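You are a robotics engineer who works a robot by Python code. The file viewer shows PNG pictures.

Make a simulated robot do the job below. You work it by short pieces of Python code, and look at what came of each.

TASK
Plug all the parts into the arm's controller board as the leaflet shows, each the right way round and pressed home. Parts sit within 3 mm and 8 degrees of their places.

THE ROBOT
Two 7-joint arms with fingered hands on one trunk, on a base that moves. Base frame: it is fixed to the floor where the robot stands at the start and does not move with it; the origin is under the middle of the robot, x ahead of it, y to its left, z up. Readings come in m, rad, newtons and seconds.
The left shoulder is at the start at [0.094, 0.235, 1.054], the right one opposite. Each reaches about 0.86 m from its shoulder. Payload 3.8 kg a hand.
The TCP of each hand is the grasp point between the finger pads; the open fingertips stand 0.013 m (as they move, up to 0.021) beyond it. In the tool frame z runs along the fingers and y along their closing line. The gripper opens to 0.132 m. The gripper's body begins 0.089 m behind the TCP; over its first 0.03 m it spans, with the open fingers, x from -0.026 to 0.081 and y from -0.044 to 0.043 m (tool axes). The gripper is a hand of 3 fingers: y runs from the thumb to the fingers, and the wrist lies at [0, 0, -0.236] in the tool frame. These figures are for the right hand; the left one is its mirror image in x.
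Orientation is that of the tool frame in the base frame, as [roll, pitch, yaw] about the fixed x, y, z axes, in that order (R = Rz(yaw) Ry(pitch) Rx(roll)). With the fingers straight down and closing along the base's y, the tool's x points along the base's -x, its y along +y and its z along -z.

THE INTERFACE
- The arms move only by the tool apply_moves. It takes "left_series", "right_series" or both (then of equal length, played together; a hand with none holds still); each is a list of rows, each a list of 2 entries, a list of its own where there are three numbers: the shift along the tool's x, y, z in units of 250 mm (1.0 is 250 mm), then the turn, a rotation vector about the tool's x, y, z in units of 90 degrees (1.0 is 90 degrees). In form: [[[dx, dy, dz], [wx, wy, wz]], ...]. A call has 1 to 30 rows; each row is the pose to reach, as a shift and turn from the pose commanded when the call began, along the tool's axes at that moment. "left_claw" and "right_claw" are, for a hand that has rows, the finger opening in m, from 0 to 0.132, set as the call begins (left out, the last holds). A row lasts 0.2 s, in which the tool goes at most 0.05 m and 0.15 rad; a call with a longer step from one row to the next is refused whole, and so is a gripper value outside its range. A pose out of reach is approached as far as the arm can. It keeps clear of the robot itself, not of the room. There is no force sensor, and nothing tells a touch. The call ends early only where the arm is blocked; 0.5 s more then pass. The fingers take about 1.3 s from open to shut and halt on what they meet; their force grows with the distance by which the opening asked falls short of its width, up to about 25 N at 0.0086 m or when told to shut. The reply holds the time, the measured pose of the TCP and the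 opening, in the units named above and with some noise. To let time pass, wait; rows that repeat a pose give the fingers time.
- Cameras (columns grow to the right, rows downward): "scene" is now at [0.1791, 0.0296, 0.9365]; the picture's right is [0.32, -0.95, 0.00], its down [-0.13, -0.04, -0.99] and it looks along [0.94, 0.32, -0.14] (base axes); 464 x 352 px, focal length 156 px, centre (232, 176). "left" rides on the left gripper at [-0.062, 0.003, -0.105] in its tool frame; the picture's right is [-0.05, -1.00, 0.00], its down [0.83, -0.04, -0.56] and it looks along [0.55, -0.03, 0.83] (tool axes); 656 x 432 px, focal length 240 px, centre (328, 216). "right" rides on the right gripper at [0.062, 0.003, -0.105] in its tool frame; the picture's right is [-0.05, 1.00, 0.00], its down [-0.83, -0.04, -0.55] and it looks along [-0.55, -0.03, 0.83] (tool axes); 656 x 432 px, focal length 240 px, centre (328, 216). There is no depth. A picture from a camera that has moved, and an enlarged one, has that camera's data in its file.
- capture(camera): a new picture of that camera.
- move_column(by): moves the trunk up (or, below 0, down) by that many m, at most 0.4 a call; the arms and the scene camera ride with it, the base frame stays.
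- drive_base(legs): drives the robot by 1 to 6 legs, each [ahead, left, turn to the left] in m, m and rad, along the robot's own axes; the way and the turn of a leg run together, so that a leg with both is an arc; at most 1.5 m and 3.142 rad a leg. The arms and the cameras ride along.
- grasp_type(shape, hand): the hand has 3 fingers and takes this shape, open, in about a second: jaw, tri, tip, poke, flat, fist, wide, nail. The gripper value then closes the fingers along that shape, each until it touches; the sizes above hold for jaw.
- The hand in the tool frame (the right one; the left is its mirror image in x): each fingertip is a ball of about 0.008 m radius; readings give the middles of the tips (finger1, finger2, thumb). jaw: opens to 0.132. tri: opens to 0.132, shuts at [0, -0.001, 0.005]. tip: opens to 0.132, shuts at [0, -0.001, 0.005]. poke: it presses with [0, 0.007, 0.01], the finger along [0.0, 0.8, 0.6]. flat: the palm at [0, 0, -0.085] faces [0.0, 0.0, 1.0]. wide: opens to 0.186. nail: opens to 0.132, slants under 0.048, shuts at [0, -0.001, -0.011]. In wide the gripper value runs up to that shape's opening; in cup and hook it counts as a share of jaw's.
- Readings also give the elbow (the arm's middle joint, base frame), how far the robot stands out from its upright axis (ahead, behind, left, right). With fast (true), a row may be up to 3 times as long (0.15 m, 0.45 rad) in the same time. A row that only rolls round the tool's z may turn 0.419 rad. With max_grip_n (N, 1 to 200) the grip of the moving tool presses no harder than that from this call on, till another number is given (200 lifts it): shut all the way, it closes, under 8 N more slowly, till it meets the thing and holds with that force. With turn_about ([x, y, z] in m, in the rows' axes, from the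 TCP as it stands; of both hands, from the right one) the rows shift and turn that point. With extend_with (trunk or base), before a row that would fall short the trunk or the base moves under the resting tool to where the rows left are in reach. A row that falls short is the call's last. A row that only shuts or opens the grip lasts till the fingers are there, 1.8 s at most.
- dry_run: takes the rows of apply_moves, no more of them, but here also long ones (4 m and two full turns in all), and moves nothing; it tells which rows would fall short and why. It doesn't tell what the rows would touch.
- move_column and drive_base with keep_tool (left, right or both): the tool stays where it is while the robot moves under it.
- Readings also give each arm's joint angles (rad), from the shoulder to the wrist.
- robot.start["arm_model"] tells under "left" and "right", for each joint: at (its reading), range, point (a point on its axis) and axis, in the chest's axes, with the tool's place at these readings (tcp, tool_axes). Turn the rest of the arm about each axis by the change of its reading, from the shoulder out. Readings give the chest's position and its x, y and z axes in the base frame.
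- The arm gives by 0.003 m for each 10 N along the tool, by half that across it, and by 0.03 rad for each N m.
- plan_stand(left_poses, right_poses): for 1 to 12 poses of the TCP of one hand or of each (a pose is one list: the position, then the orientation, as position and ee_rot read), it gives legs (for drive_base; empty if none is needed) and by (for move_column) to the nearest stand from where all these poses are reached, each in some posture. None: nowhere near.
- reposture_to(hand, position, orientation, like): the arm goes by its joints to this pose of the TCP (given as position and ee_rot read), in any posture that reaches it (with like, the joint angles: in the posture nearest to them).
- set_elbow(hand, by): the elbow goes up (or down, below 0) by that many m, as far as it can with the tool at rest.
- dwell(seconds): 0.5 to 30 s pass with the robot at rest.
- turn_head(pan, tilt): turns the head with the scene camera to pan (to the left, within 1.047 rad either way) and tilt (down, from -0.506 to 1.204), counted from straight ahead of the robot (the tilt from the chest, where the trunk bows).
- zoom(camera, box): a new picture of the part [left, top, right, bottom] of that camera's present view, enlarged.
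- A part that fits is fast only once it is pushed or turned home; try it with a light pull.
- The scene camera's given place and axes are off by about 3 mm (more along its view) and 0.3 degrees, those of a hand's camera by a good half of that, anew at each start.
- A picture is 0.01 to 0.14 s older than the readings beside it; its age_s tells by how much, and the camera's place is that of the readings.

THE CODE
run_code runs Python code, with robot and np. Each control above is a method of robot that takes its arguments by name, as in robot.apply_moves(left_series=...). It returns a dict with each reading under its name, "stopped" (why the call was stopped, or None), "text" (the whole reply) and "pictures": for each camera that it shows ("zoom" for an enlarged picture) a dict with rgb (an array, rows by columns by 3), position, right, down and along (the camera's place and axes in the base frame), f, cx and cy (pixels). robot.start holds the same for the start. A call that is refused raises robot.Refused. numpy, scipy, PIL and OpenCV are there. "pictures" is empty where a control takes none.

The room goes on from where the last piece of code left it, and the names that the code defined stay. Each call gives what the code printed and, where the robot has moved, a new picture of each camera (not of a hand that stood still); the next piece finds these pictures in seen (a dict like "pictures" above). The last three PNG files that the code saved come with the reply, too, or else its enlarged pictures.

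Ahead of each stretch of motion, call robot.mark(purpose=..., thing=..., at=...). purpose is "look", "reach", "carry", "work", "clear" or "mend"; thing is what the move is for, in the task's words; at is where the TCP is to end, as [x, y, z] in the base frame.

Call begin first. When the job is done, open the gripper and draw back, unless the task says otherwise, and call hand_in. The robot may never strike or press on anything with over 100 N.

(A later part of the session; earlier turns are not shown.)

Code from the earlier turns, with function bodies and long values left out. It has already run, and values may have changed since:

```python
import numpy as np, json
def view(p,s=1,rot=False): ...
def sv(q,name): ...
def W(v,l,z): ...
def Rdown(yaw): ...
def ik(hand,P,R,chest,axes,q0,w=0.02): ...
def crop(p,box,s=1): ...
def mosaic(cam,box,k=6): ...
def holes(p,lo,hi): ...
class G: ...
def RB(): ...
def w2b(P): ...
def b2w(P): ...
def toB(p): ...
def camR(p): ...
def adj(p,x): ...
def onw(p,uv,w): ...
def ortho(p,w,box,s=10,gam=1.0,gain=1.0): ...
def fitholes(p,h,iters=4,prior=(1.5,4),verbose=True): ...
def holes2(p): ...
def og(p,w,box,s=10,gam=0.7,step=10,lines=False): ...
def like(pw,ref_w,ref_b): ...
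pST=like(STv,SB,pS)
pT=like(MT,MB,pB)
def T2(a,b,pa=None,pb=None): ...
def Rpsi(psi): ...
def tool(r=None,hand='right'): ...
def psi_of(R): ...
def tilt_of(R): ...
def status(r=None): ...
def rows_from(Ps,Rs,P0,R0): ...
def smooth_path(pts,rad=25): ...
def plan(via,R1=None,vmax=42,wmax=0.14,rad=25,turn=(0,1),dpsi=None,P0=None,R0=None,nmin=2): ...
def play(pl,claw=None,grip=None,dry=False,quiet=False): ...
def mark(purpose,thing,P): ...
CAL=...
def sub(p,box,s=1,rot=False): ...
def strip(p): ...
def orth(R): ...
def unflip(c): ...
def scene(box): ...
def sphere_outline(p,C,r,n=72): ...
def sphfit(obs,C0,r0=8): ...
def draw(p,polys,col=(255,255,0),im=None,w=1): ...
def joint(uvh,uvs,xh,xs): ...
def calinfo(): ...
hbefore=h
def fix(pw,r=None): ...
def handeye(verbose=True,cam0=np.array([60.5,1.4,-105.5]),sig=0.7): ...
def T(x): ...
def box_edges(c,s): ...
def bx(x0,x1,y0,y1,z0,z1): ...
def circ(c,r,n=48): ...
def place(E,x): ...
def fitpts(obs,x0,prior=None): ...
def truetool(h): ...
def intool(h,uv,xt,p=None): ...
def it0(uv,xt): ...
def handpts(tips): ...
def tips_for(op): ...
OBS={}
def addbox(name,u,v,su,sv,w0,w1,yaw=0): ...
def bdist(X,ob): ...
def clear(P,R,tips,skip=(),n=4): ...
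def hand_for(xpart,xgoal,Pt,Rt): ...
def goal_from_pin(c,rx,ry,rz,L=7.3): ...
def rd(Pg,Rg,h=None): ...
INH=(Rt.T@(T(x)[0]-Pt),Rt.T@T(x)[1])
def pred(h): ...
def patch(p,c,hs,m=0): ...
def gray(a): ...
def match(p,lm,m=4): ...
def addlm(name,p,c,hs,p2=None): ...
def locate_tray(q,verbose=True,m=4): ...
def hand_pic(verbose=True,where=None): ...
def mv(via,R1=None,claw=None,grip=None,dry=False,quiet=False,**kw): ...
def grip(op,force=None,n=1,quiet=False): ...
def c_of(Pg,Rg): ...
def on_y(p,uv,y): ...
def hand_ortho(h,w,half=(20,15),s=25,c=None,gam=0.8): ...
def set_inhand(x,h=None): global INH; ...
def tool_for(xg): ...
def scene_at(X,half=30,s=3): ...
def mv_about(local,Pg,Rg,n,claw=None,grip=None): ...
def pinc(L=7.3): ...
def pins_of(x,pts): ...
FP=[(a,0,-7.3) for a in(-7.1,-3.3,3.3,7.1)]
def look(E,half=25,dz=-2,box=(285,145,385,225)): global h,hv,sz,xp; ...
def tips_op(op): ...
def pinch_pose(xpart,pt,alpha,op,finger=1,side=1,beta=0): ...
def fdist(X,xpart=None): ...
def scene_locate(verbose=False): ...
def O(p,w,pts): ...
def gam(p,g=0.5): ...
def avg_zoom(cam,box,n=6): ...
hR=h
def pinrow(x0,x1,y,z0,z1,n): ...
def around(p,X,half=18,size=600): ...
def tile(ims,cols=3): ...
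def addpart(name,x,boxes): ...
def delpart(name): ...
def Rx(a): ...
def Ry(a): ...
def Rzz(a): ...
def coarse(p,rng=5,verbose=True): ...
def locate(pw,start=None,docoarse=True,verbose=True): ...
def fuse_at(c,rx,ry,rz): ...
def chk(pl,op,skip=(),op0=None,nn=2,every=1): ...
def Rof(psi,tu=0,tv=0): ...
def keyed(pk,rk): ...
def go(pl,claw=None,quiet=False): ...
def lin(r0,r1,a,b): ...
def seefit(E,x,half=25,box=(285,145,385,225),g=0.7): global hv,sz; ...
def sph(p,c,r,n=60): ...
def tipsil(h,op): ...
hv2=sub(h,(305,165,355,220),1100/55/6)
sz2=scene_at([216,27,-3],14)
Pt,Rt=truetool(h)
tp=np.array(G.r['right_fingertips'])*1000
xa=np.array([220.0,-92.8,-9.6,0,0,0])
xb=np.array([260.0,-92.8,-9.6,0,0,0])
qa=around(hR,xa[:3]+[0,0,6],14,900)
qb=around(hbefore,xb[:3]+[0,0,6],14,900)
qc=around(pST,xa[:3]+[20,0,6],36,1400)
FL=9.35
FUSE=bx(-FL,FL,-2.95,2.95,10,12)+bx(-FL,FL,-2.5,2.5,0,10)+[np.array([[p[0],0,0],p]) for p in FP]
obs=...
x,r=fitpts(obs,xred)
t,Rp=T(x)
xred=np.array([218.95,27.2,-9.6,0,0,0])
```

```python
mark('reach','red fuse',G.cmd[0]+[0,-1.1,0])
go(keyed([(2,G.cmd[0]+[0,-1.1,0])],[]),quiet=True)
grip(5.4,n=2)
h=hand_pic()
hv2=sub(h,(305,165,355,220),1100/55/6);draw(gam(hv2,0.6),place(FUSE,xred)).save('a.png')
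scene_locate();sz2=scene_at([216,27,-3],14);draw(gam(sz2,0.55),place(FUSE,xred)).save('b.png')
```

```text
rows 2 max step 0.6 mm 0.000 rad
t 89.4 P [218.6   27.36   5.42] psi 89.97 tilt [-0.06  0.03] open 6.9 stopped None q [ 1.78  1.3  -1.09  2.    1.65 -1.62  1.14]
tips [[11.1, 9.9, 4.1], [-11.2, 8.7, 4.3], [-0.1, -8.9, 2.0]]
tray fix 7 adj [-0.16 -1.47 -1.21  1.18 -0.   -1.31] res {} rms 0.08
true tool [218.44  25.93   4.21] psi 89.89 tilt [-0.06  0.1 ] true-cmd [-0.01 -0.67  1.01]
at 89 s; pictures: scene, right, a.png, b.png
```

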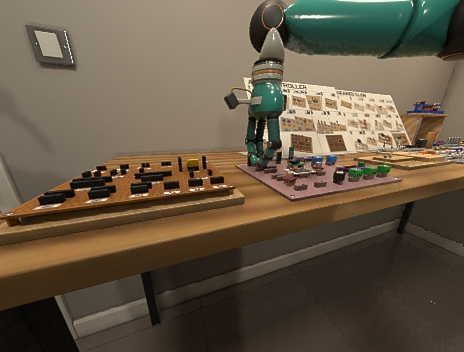

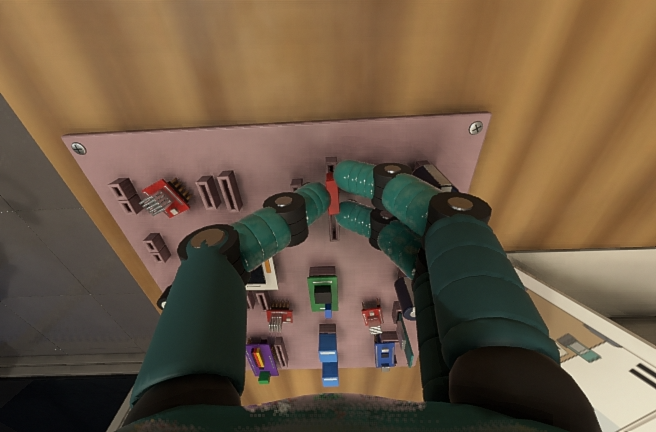

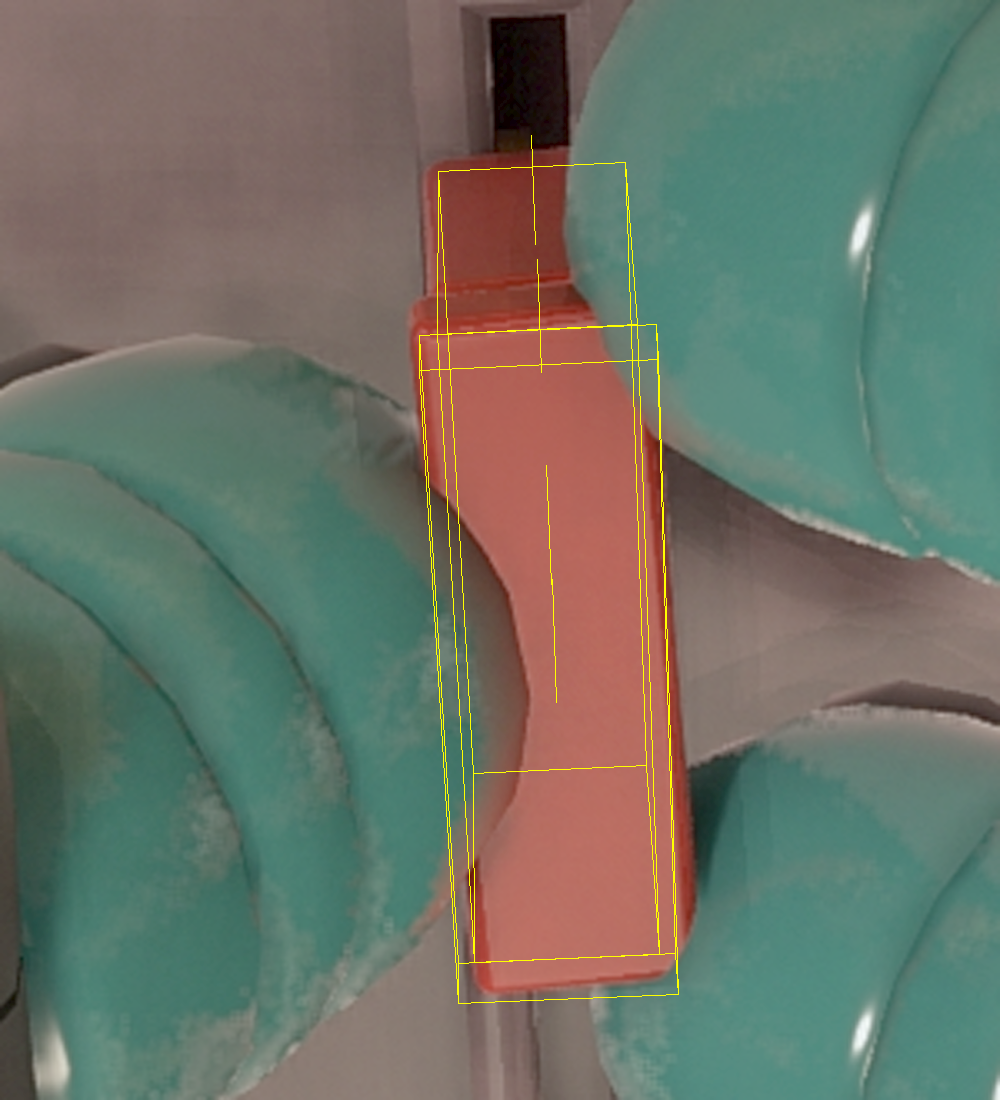

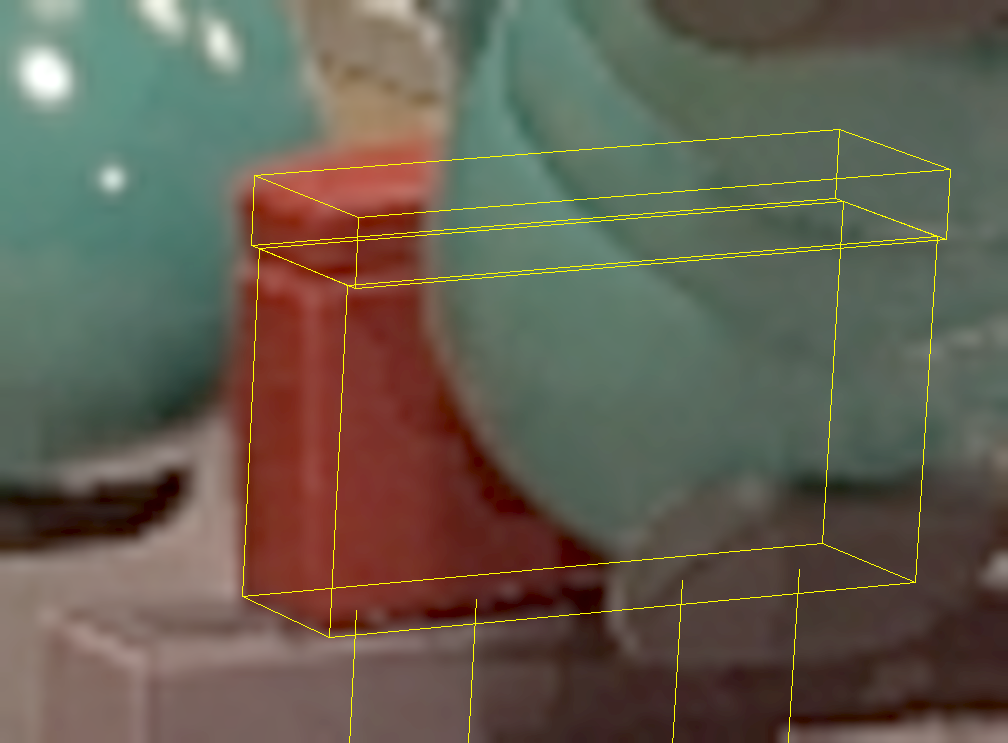

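```python
obs=[(hv2,[(-FL,-2.95,12),(FL,-2.95,12),(FL,2.95,12),(-FL,-2.5,0),(-FL,-2.95,10),(-7.1,0,-7.3)],[(411,333),(477,997),(699,984),(422,159),(410,296),(516,133)]),
   (sz2,[(-FL,2.95,12),(-FL,-2.95,12),(-FL,2.5,0),(-FL,-2.5,0)],[(228,177),(325,205),(236,595),(318,622)])]
x,r=fitpts(obs,xred);print(x.round(2),np.round(r,2))
draw(gam(hv2,0.6),place(FUSE,x)).save('a.png')
set_inhand(x);print(INH[1].round(3));print(pins_of(x,FP))
delpart('red')
xg=goal_from_pin([68.05,33.13,8.5+4.0],-1,0,0);Pg,Rg=tool_for(xg);print(Pg.round(2),psi_of(Rg),tilt_of(Rg))
print(clear(Pg-[0,0,6.5],Rg,tips_op(3),skip=('sF10',)))
Pc=Pg-np.array([0.4,-0.6,1.6]);P0,R0=G.cmd
a0=[psi_of(R0),*tilt_of(R0)];a1=[psi_of(Rg)-0.2,*tilt_of(Rg)]
pl=keyed([(1,P0+[0,0,4]),(2,P0+[0,0,14]),(3,P0+[-12,0.5,33]),(4,P0+[-45,1.5,48]),(6,np.r_[Pc[0]+28,Pc[1]-0.5,56]),(7,np.r_[Pc[0]+7,Pc[1],52]),(8,Pc+[0.5,0,13]),(9,Pc+[0,0,5]),(10,Pc)],[(2,*a0)]+lin(2,8,a0,a1))
def chkpart(pl,pts,skip=(),n=1):
    Ps,Rs,P0,R0=pl;d=truetool(G.h)[0]-CAL[-1]['cmd'][0];out=[]
    for P,R in zip(Ps,Rs):
        X=(np.array(pts,float)@INH[1].T+INH[0])@R.T+P+d
        out.append(sorted((round(float(bdist(X,ob).min()),1),k) for k,ob in OBS.items() if k not in skip)[0])
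    print('part',out)
chk(pl,3);chkpart(pl,FP)
```

```text
[218.36  27.08  -8.8   -1.41  -2.9    1.73] [ 0.03  0.11 -0.09 -0.04 -0.07 -0.17  0.03  0.05  0.03  0.26 -0.04  0.11 -0.3  -0.15  0.04  0.09 -0.17 -0.05  0.1   0.2 ]
in hand [ 0.07  1.13 13.01]
[[-0.998  0.031  0.052]
 [ 0.032  0.999  0.025]
 [-0.052  0.026 -0.998]]
[[211.65  26.7  -16.45]
 [215.45  26.82 -16.26]
 [222.03  27.02 -15.92]
 [225.83  27.13 -15.73]]
[68.75 32.01 32.78] 88.15595101127664 [-2.957   0.5106]
[(-0.8, 'yellow', 'thd'), (3.0, 'sdispL', 'f1'), (4.6, 'sdispR', 'f2'), (7.6, 'sF20', 'th')]
rows 10 max step 41.0 mm 0.013 rad
0 [218.4  25.9   8.2] 90 [0. 0.] [(5.6, 'h1', 'f1'), (6.4, 'h2', 'th')]
1 [218.4  25.9  18.2] 90 [0. 0.] [(13.0, 'cap0', 'f1d'), (15.3, 'h1', 'f1')]
2 [206.4  26.4  37.2] 90 [-0.  0.] [(26.6, 'cap0', 'f2d'), (34.2, 'h1', 'f2')]
3 [173.4  27.4  52.2] 89 [-1.  0.] [(43.6, 'cap0', 'f2d'), (52.1, 'h1', 'f2')]
4 [132.7  29.6  55.7] 89 [-1.  0.] [(32.6, 'sdispR', 'f1'), (44.1, 'board', 'f1')]
5 [96.3 31.4 57. ] 89 [-2.  0.] [(21.0, 'sdispR', 'th'), (29.5, 'yellow', 'th')]
6 [75.3 31.9 53. ] 88 [-3.  0.] [(18.4, 'sdispR', 'f2'), (21.1, 'yellow', 'th')]
7 [68.8 31.9 45.2] 88 [-3.  1.] [(12.5, 'sdispR', 'f2'), (12.8, 'sdispL', 'f1')]
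8 [68.3 31.9 37.2] 88 [-3.  1.] [(6.4, 'sdispL', 'f1'), (6.6, 'yellow', 'th')]
9 [68.3 31.9 32.2] 88 [-3.  1.] [(2.7, 'yellow', 'th'), (3.7, 'sdispL', 'f1')]
part [(-2.7, 'h1'), (7.1, 'h1'), (26.4, 'h1'), (47.7, 'h1'), (34.6, 'sdispR'), (13.5, 'sdispR'), (11.3, 'sdispR'), (12.2, 'sdispL'), (8.4, 'sF10'), (3.4, 'sF10')]
at 89 s; pictures: a.png
```

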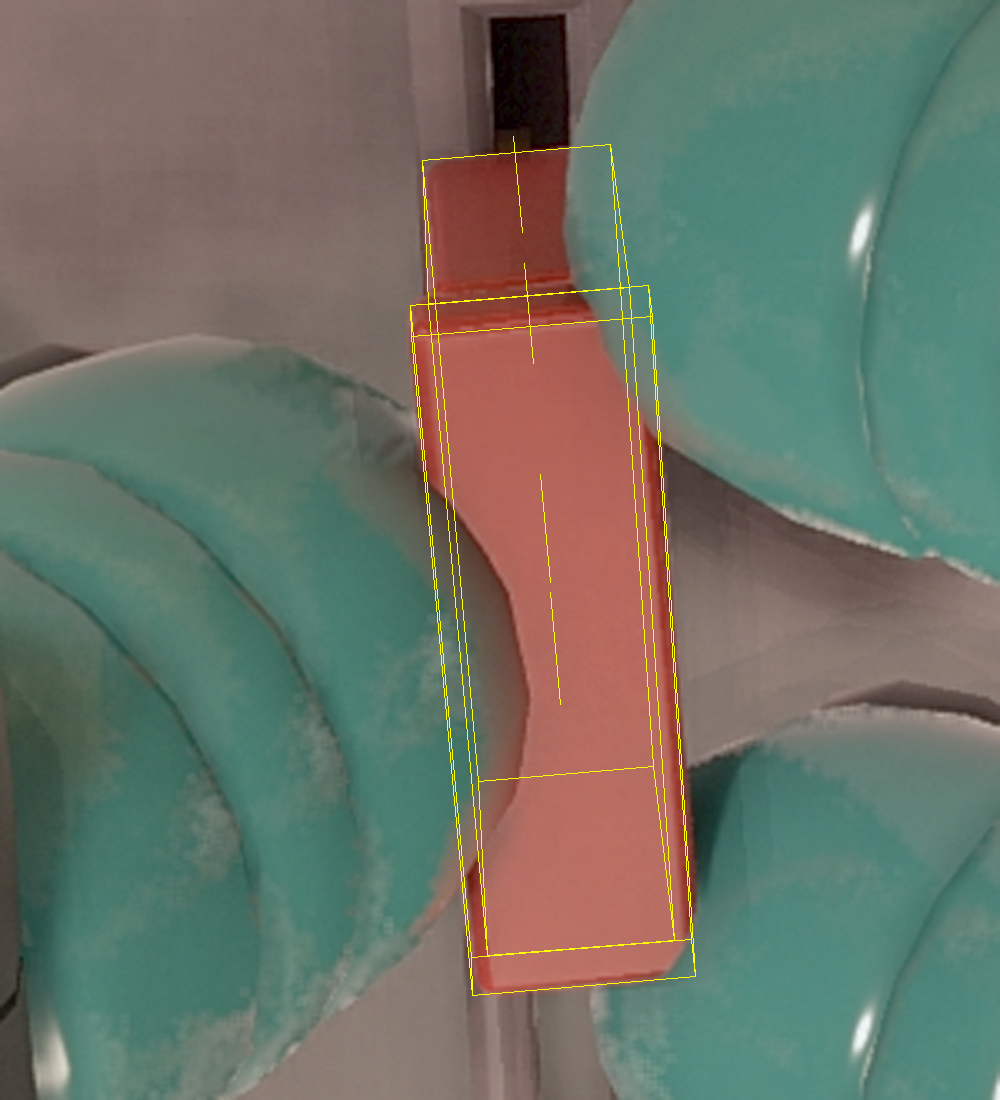

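```python
xg=goal_from_pin([68.05,33.13,8.5+2.5],-4,-0.7,0);Pg,Rg=tool_for(xg);print(Pg.round(2),psi_of(Rg),tilt_of(Rg))
print(clear(Pg-[0,0,4.3],Rg,tips_op(3),skip=('sF10',)))
Pc=Pg-np.array([0.4,-0.6,1.6]);P0,R0=G.cmd
a0=[psi_of(R0),*tilt_of(R0)];a1=[psi_of(Rg)-0.2,*(tilt_of(Rg)+[0.1,0.1])]
pl=keyed([(1,P0+[0,0,4]),(2,P0+[0,0,14]),(3,P0+[-12,0.5,33]),(4,P0+[-45,1.5,48]),(6,np.r_[Pc[0]+28,Pc[1]-0.5,56]),(7,np.r_[Pc[0]+7,Pc[1],52]),(8,Pc+[0.5,0,13]),(9,Pc+[0,0,5]),(10,Pc)],[(2,*a0)]+lin(2,8,a0,a1))
mark('carry','red fuse',Pc)
go(pl)
h=hand_pic();xp=pred(h);print(xp.round(2),pins_of(xp,FP),(np.array(G.r['right_fingertips'])*1000).round(1).tolist())
hv2=sub(h,(305,165,355,220),1100/55/6);draw(gam(hv2,0.6),place(FUSE,xp)).save('a.png')
scene_locate();sz2=scene_at([68,33,16],16);draw(gam(sz2,0.55),place(FUSE,xp)).save('b.png')
```

```text
[68.5  33.07 31.32] 88.12270491030556 [-2.2583 -2.4846]
[(0.7, 'yellow', 'thd'), (3.5, 'sdispL', 'f1'), (5.3, 'sdispR', 'f2'), (9.1, 'sF20', 'th')]
rows 10 max step 41.2 mm 0.014 rad
t 91.8 P [69.01 34.22 30.72] psi 87.95 tilt [-2.33 -2.64] open 6.2 stopped None q [ 1.97  0.89 -1.14  1.78  1.69 -1.67  1.38]
board fix nh 1828 dpos [ 0.05 -2.    0.31] drot [-1.1  1.9  2.5]
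true tool [68.88 32.25 30.93] psi 88.10 tilt [-2.44 -2.71] true-cmd [ 0.77 -1.42  1.21]
[68.29 32.77 17.89 -4.23 -0.52 -0.03] [[61.26 32.23 10.55]
 [65.06 32.23 10.58]
 [71.66 32.23 10.64]
 [75.46 32.22 10.68]] [[12.1, 10.5, 5.0], [-12.0, 10.5, 4.9], [0.1, -10.0, 2.7]]
at 92 s; pictures: scene, right, a.png, b.png
```

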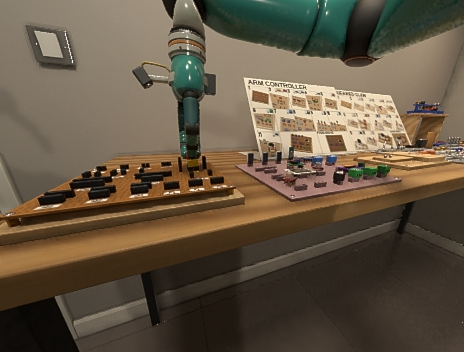

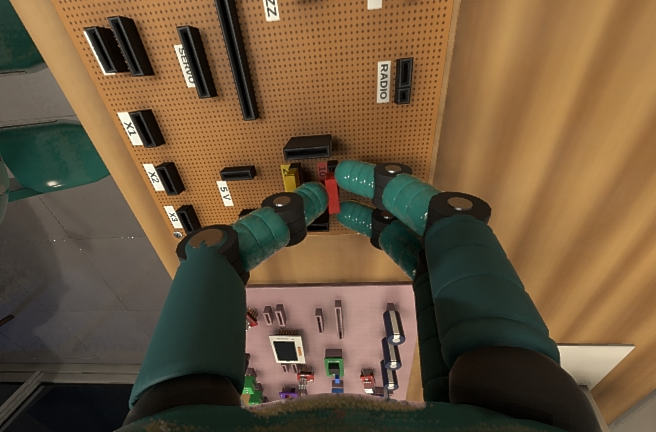

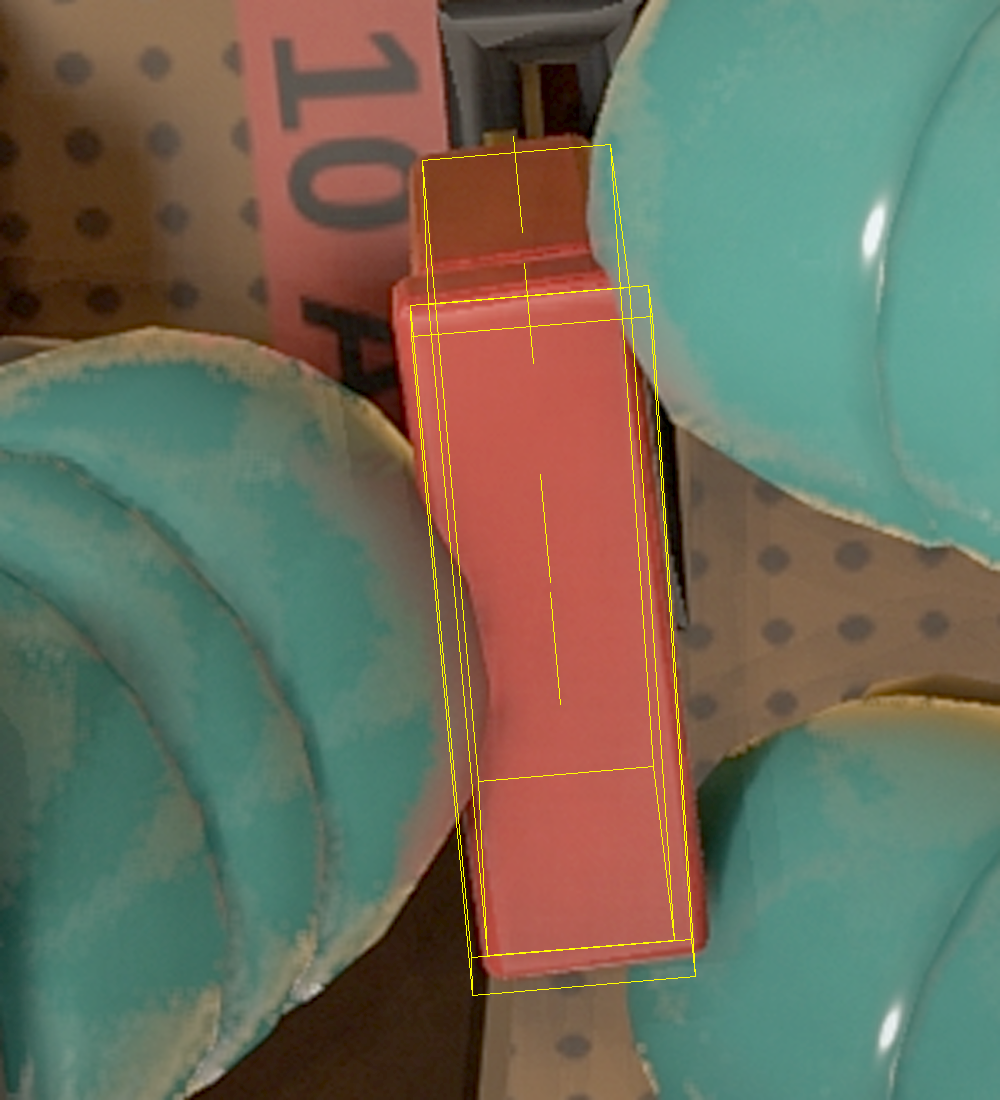

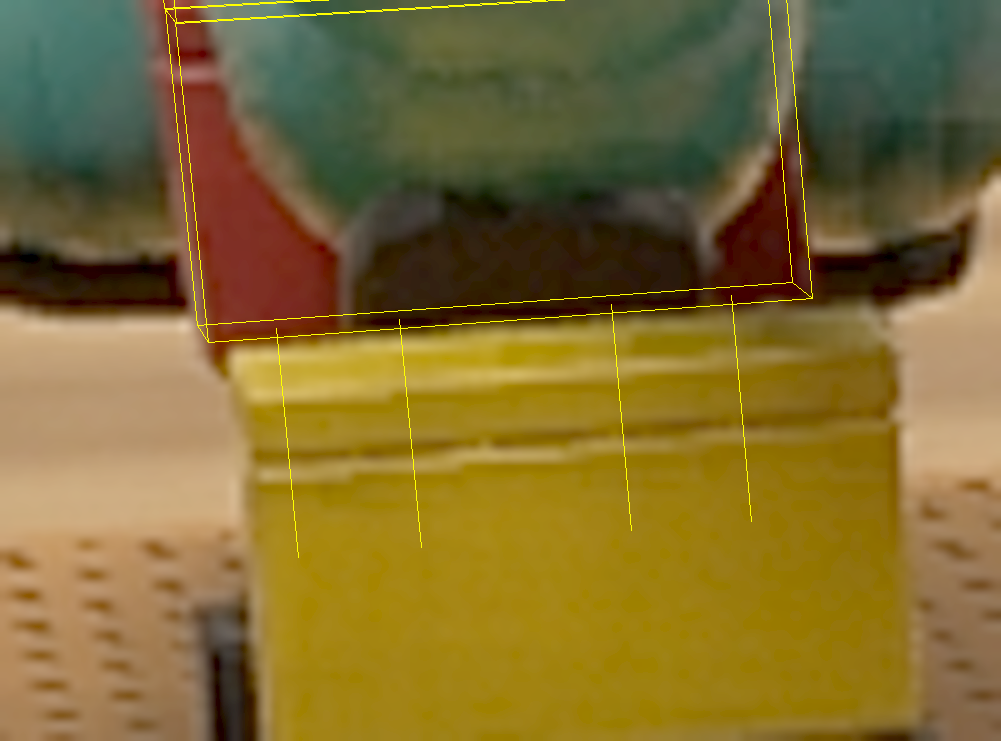

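```python
obs=[(hv2,[(-FL,-2.95,12),(FL,-2.95,12),(FL,2.95,12),(-FL,-2.5,0),(-FL,2.5,0),(-FL,-2.95,10),(-7.1,0,-7.3)],[(391,312),(486,982),(712,957),(409,149),(598,131),(390,277),(500,134)]),
   (sz2,[(-FL,-2.95,10),(-FL,-2.5,0),(FL,-2.5,3)],[(162,66),(212,378),(803,240)])]
x,r=fitpts(obs,xp);print(x.round(2),np.round(r,2))
SOCK=[np.array([[68.05+s*5.2+a*l,33.13+b*wd,z] for a,b in ((-1,-1),(1,-1),(1,1),(-1,1),(-1,-1))]) for s in (-1,1) for l,wd,z in ((4.75,3.0,8.5),(3.8,2.05,8.5),(2.65,0.85,7.3))]
hv3=sub(h,(318,160,348,190),1100/30/6)
im=draw(gam(hv3,0.5),place(FUSE,x));draw(hv3,SOCK,col=(0,255,255),im=im).save('a.png');draw(gam(sz2,0.6),place(FUSE,x)+SOCK).save('b.png')
sv(gam(hv3,0.45),'c.png')
set_inhand(x);print(INH[1].round(3));print(pins_of(x,FP))
```

```text
[68.24 32.66 16.95 -4.27 -1.68  2.17] [ 0.11 -0.   -0.07 -0.25 -0.18 -0.25 -0.02 -0.03 -0.11 -0.15  0.12  0.15  0.09 -0.19  0.46 -0.1   0.08  0.11  0.03 -0.4 ]
in hand [ 0.08  1.07 13.96]
[[-0.995  0.067  0.075]
 [ 0.069  0.997  0.024]
 [-0.074  0.029 -0.997]]
[[61.38 31.86  9.46]
 [65.18 32.    9.57]
 [71.77 32.25  9.77]
 [75.56 32.39  9.88]]
at 92 s; pictures: a.png, b.png, c.png
```

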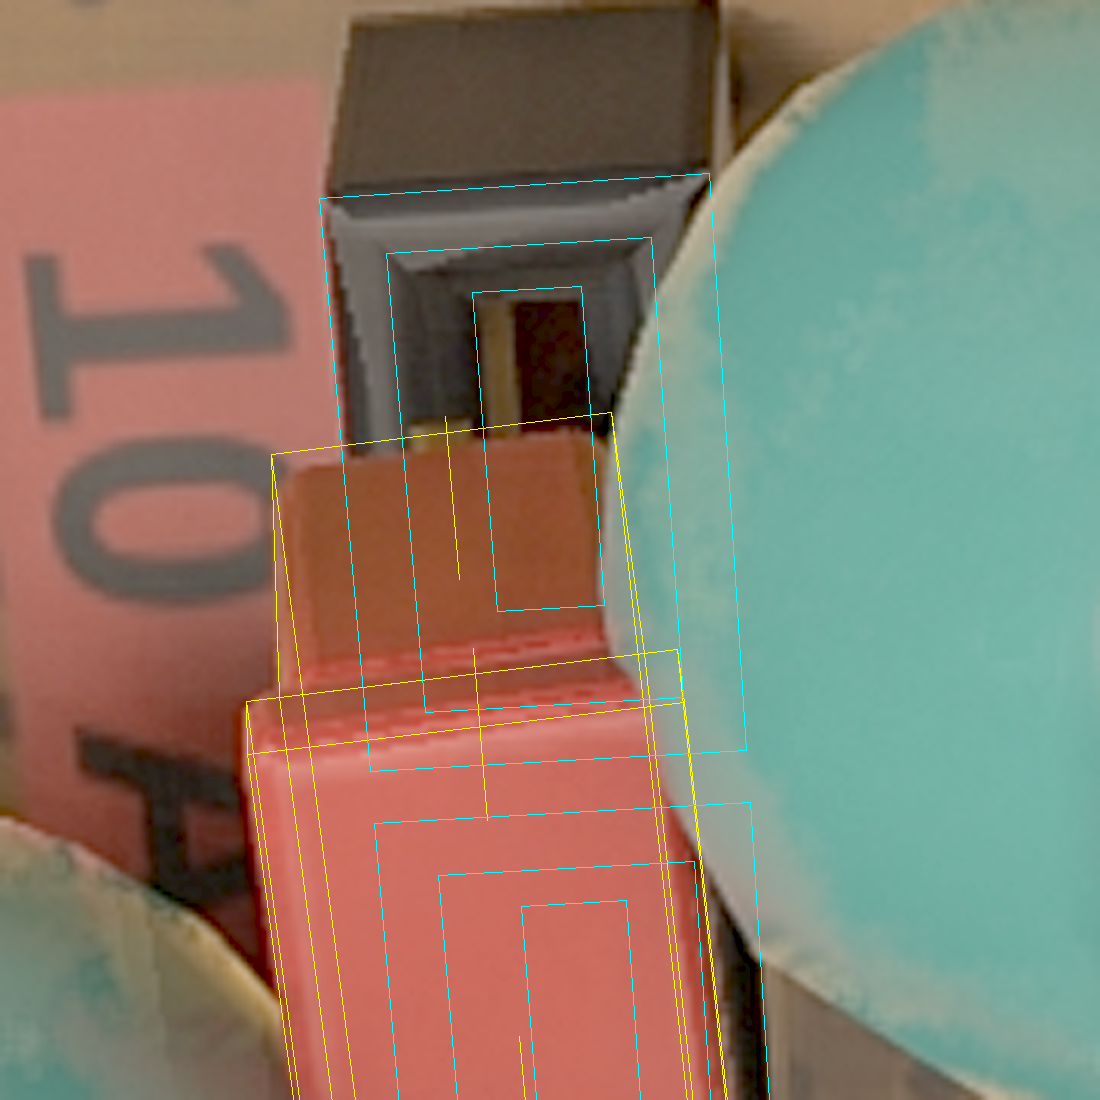

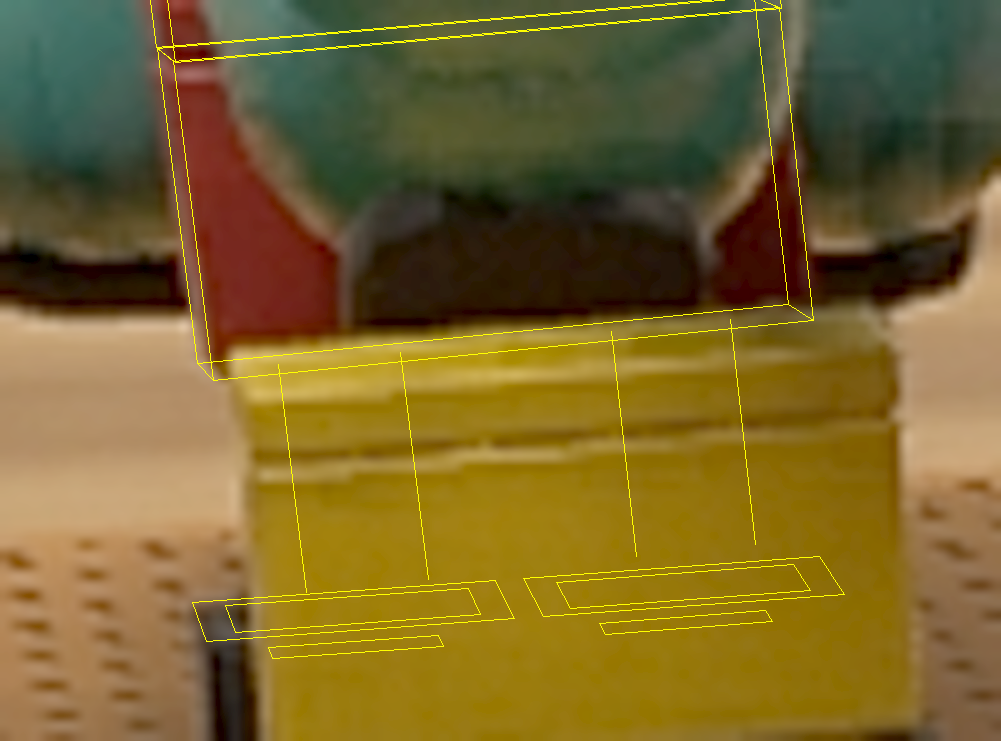

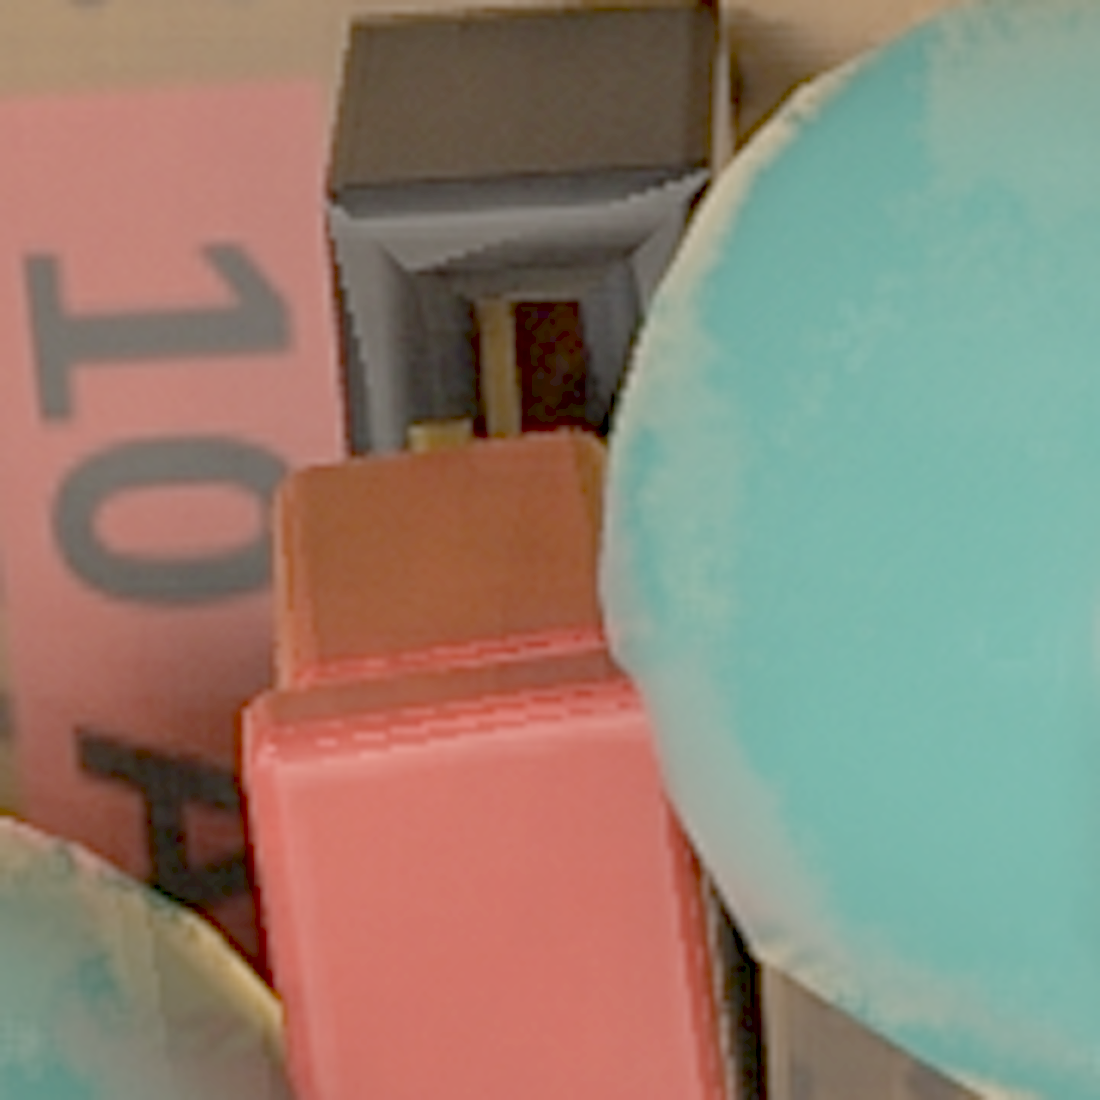

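```python
FP=[(-7.0,0,-7.3),(-3.4,0,-7.3),(3.4,0,-7.3),(7.0,0,-7.3)]
obs=[(hv2,[(FL,-2.95,12),(FL,2.95,12)],[(486,982),(712,957)]),
   (hv3,[(-FL,-2.95,12),(-FL,-2.5,0),(-FL,2.5,0),(-FL,-2.95,10),(-7.5,-0.5,-7.3),(-7.5,0.5,-7.3)],[(243,745),(272,468),(608,425),(241,694),(410,426),(472,420)]),
   (sz2,[(-FL,-2.95,10),(-FL,-2.5,0),(FL,-2.5,3)],[(162,66),(212,378),(803,240)])]
x,r=fitpts(obs,xp);print(x.round(2),np.round(r,2))
set_inhand(x);print(pins_of(x,FP))
xg=goal_from_pin([68.05,33.13,8.5-1.6],-4,0,0);Pg,Rg=tool_for(xg);print(Pg.round(2),psi_of(Rg),tilt_of(Rg),clear(Pg,Rg,tips_op(4.5),skip=('sF10',)))
Pc,Rc=c_of(Pg,Rg);print(Pc-G.cmd[0])
draw(gam(hv3,0.5),place(FUSE,x)).save('a.png')
```

```text
[68.36 32.62 17.   -4.55 -2.42  2.14] [-0.07 -0.19 -0.18 -0.2   0.09  0.08 -0.02 -0.1   0.04 -0.07  0.1   0.08 -0.04 -0.26  0.   -0.29  0.45 -0.04  0.22  0.16  0.11 -0.59]
in hand [-0.04  1.04 13.9 ]
[[61.7  31.79  9.44]
 [65.3  31.93  9.59]
 [72.08 32.18  9.88]
 [75.68 32.32 10.03]]
[69.14 33.11 28.07] 86.08595326300164 [-4.9446 -2.0679] [(0.8, 'yellow', 'thd'), (4.9, 'sdispL', 'f1'), (5.4, 'sdispR', 'f2'), (9.7, 'sF20', 'th')]
[ 0.2608  0.8646 -2.858 ]
at 92 s; pictures: a.png
```

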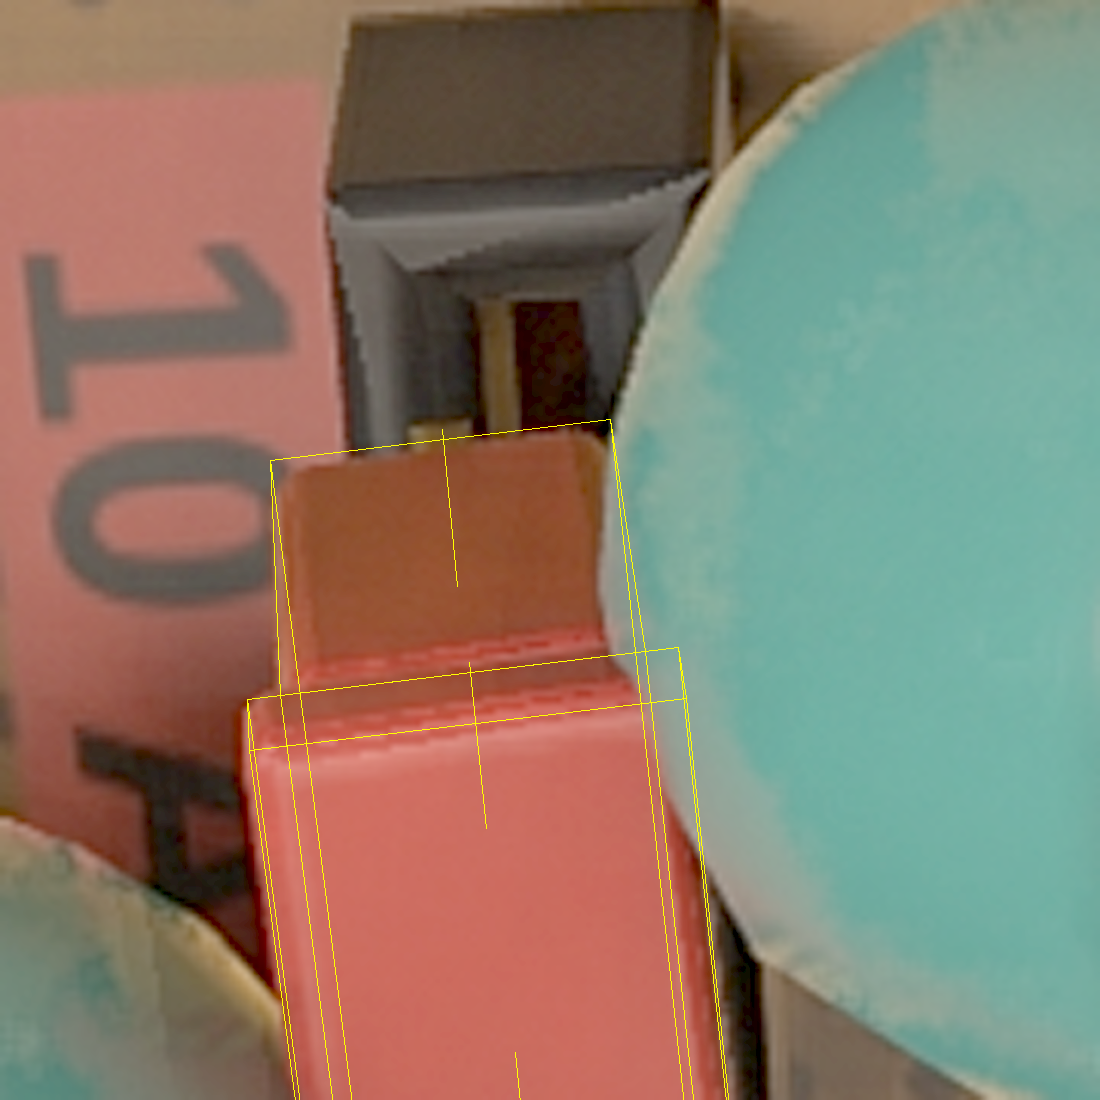

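```python
xg=goal_from_pin([68.05,33.13,8.5-1.3],-4,0,0);Pg,Rg=tool_for(xg);Pc,Rc=c_of(Pg,Rg);Pc=Pc+[0,-0.4,-0.2]
P0,R0=G.cmd;a0=[psi_of(R0),*tilt_of(R0)];a1=[psi_of(Rc),*tilt_of(Rc)]
pl=keyed([(2,np.r_[Pc[:2],P0[2]-0.5]),(4,Pc)],lin(0,2,a0,a1))
mark('work','red fuse',Pc)
go(pl)
def fuseview():
    global h,xp,hv2,hv3,sz2
    h=hand_pic();xp=pred(h);print(xp.round(2),pins_of(xp,FP).tolist(),(np.array(G.r['right_fingertips'])*1000).round(1).tolist())
    hv2=sub(h,(305,160,355,220),1100/60/6);draw(hv2,SOCK,col=(0,255,255),im=draw(gam(hv2,0.6),place(FUSE,xp))).save('a.png')
    scene_locate();sz2=scene_at([68,33,16],16);draw(gam(sz2,0.55),place(FUSE,xp)).save('b.png')
    hv3=sub(h,(318,160,348,190),1100/30/6);sv(gam(hv3,0.45),'c.png')
fuseview()
```

```text
rows 4 max step 1.2 mm 0.029 rad
t 92.7 P [69.89 34.99 27.92] psi 85.66 tilt [-4.83 -1.61] open 6.7 stopped None q [ 1.95  0.92 -1.12  1.81  1.68 -1.63  1.42]
board fix nh 1857 dpos [-0.8  -1.56  0.57] drot [-2.4 -1.1  3.1]
true tool [69.24 33.32 28.57] psi 85.84 tilt [-4.76 -1.76] true-cmd [ 0.88 -0.82  1.61]
[68.2  33.92 14.68 -3.71 -0.19 -0.24] [[61.22, 33.48, 7.37], [64.82, 33.46, 7.38], [71.62, 33.43, 7.41], [75.22, 33.42, 7.42]] [[12.1, 10.5, 5.0], [-12.0, 10.5, 4.9], [0.1, -10.0, 2.7]]
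at 93 s; pictures: scene, a.png, b.png, c.png
```

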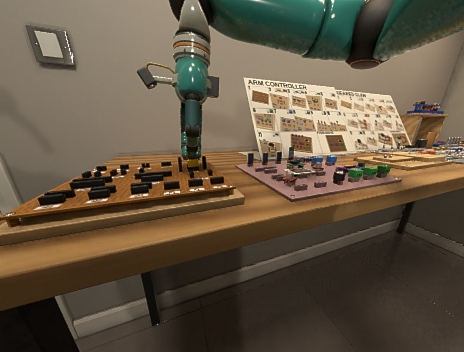

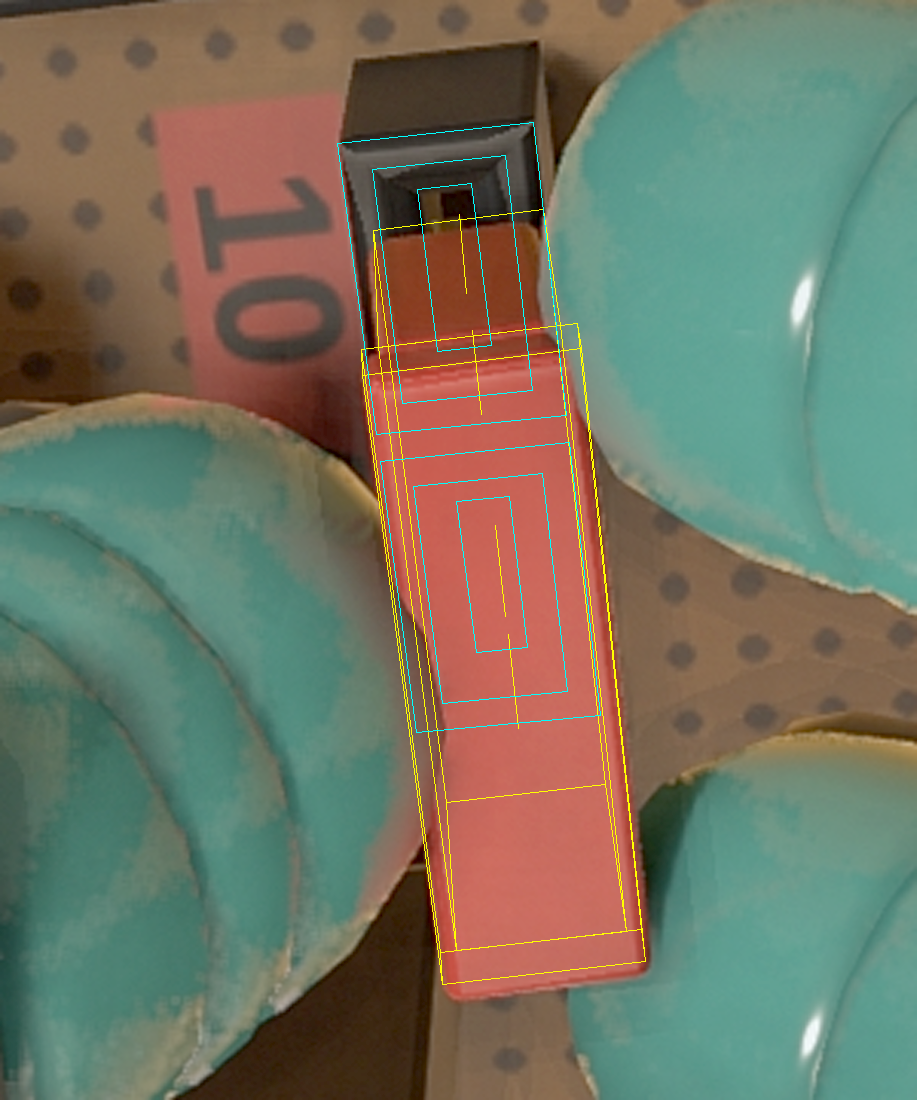

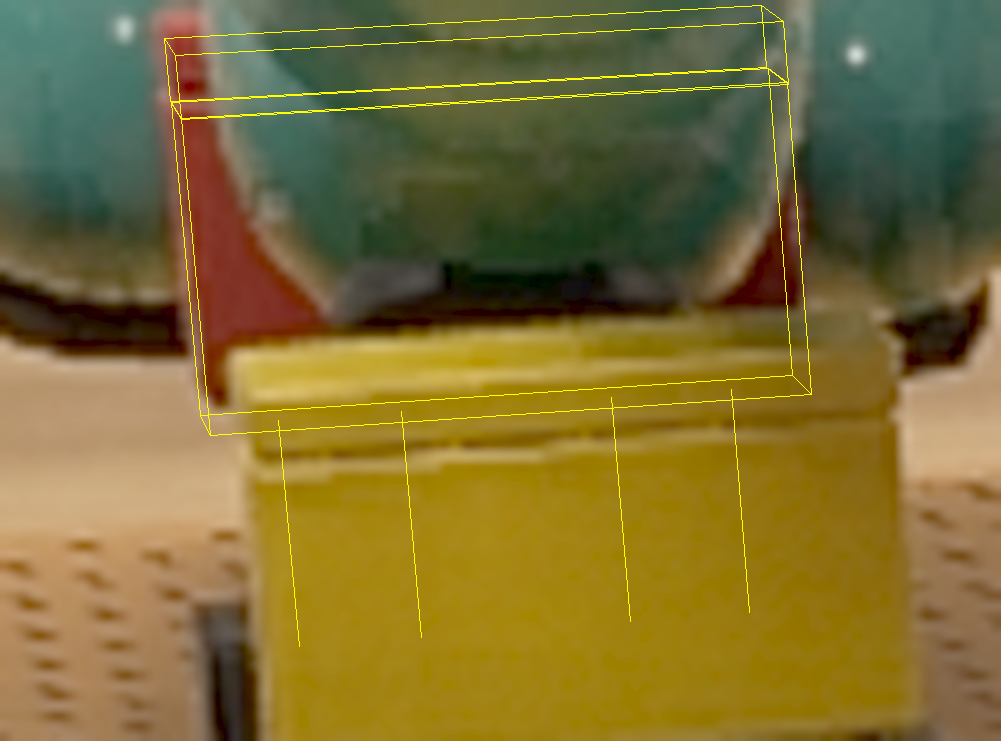

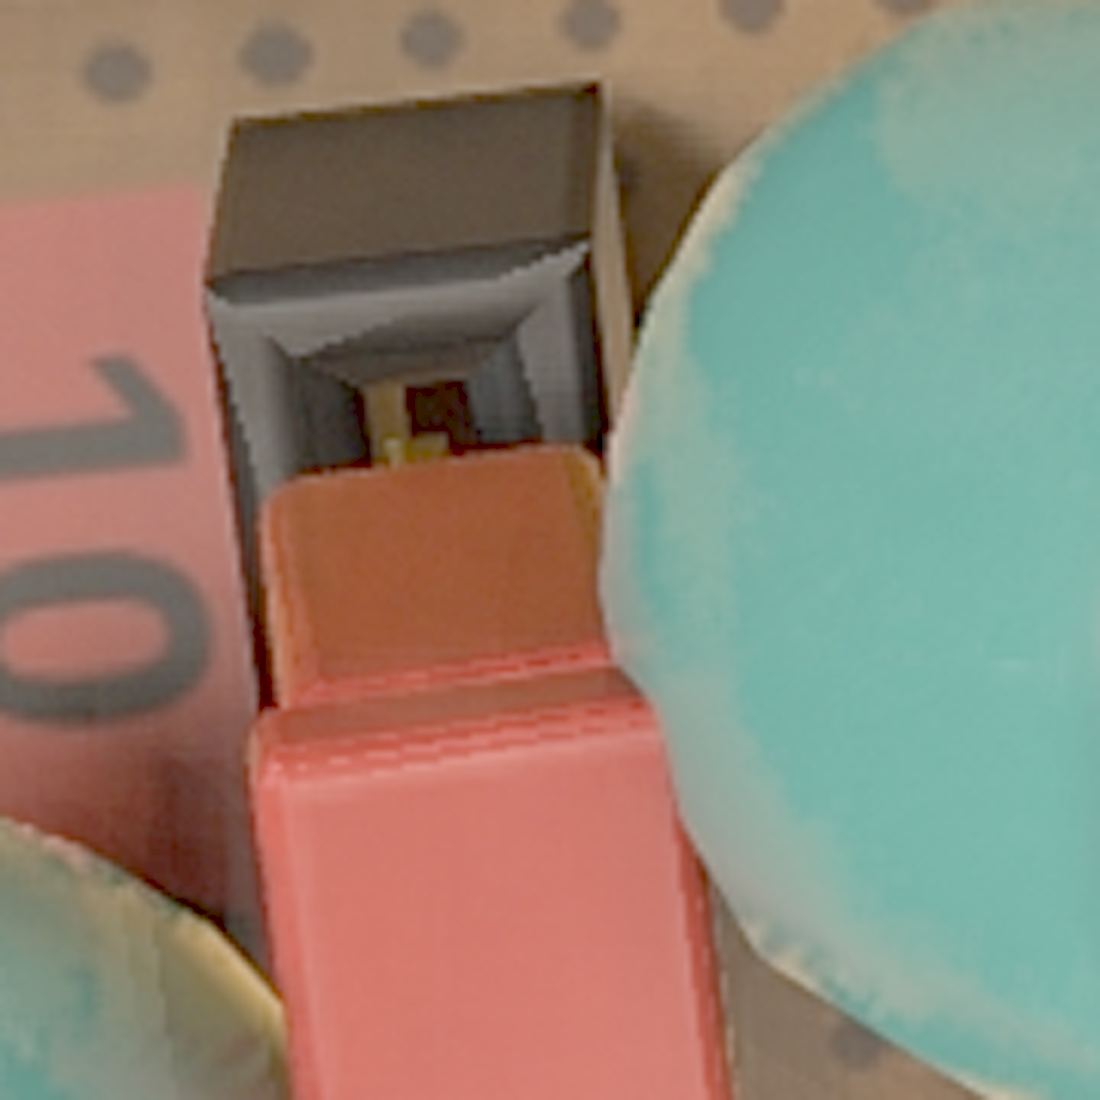

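```python
obs=[(hv2,[(FL,-2.95,12),(FL,2.95,12)],[(446,1003),(654,974)]),
   (hv3,[(-FL,-2.95,12),(-FL,-2.5,0),(-FL,2.5,0),(-FL,-2.95,10),(-7.5,-0.5,-7.3),(-7.5,0.5,-7.3)],[(250,758),(256,483),(602,440),(248,713),(386,440),(448,434)]),
   (sz2,[(-FL,-2.95,10),(-FL,-2.95,12),(-FL,-2.5,0),(FL,-2.5,5)],[(166,92),(160,22),(210,406),(803,215)])]
x,r=fitpts(obs,xp);print(x.round(2),np.round(r,2))
set_inhand(x);print(pins_of(x,FP))
draw(hv3,SOCK,col=(0,255,255),im=draw(gam(hv3,0.5),place(FUSE,x))).save('a.png')
print(onw(hv3,[(417,437)],8.3),onw(hv3,[(365,385),(468,378)],7.2))
```

```text
[68.19 33.75 15.65 -5.17 -0.92 -0.34] [-0.02 -0.12 -0.11 -0.02  0.08  0.06  0.02 -0.02 -0.04 -0.02  0.04 -0.   -0.03 -0.07  0.01 -0.1   0.29 -0.03  0.26  0.15 -0.05  0.07 -0.26 -0.34]
in hand [ 0.04  0.83 12.94]
[[61.3  33.13  8.27]
 [64.9  33.11  8.33]
 [71.7  33.07  8.44]
 [75.3  33.05  8.49]]
[[60.8768 33.1392  8.3   ]] [[60.3292 32.3559  7.2   ]
 [60.39   33.9505  7.2   ]]
at 93 s; pictures: a.png
```

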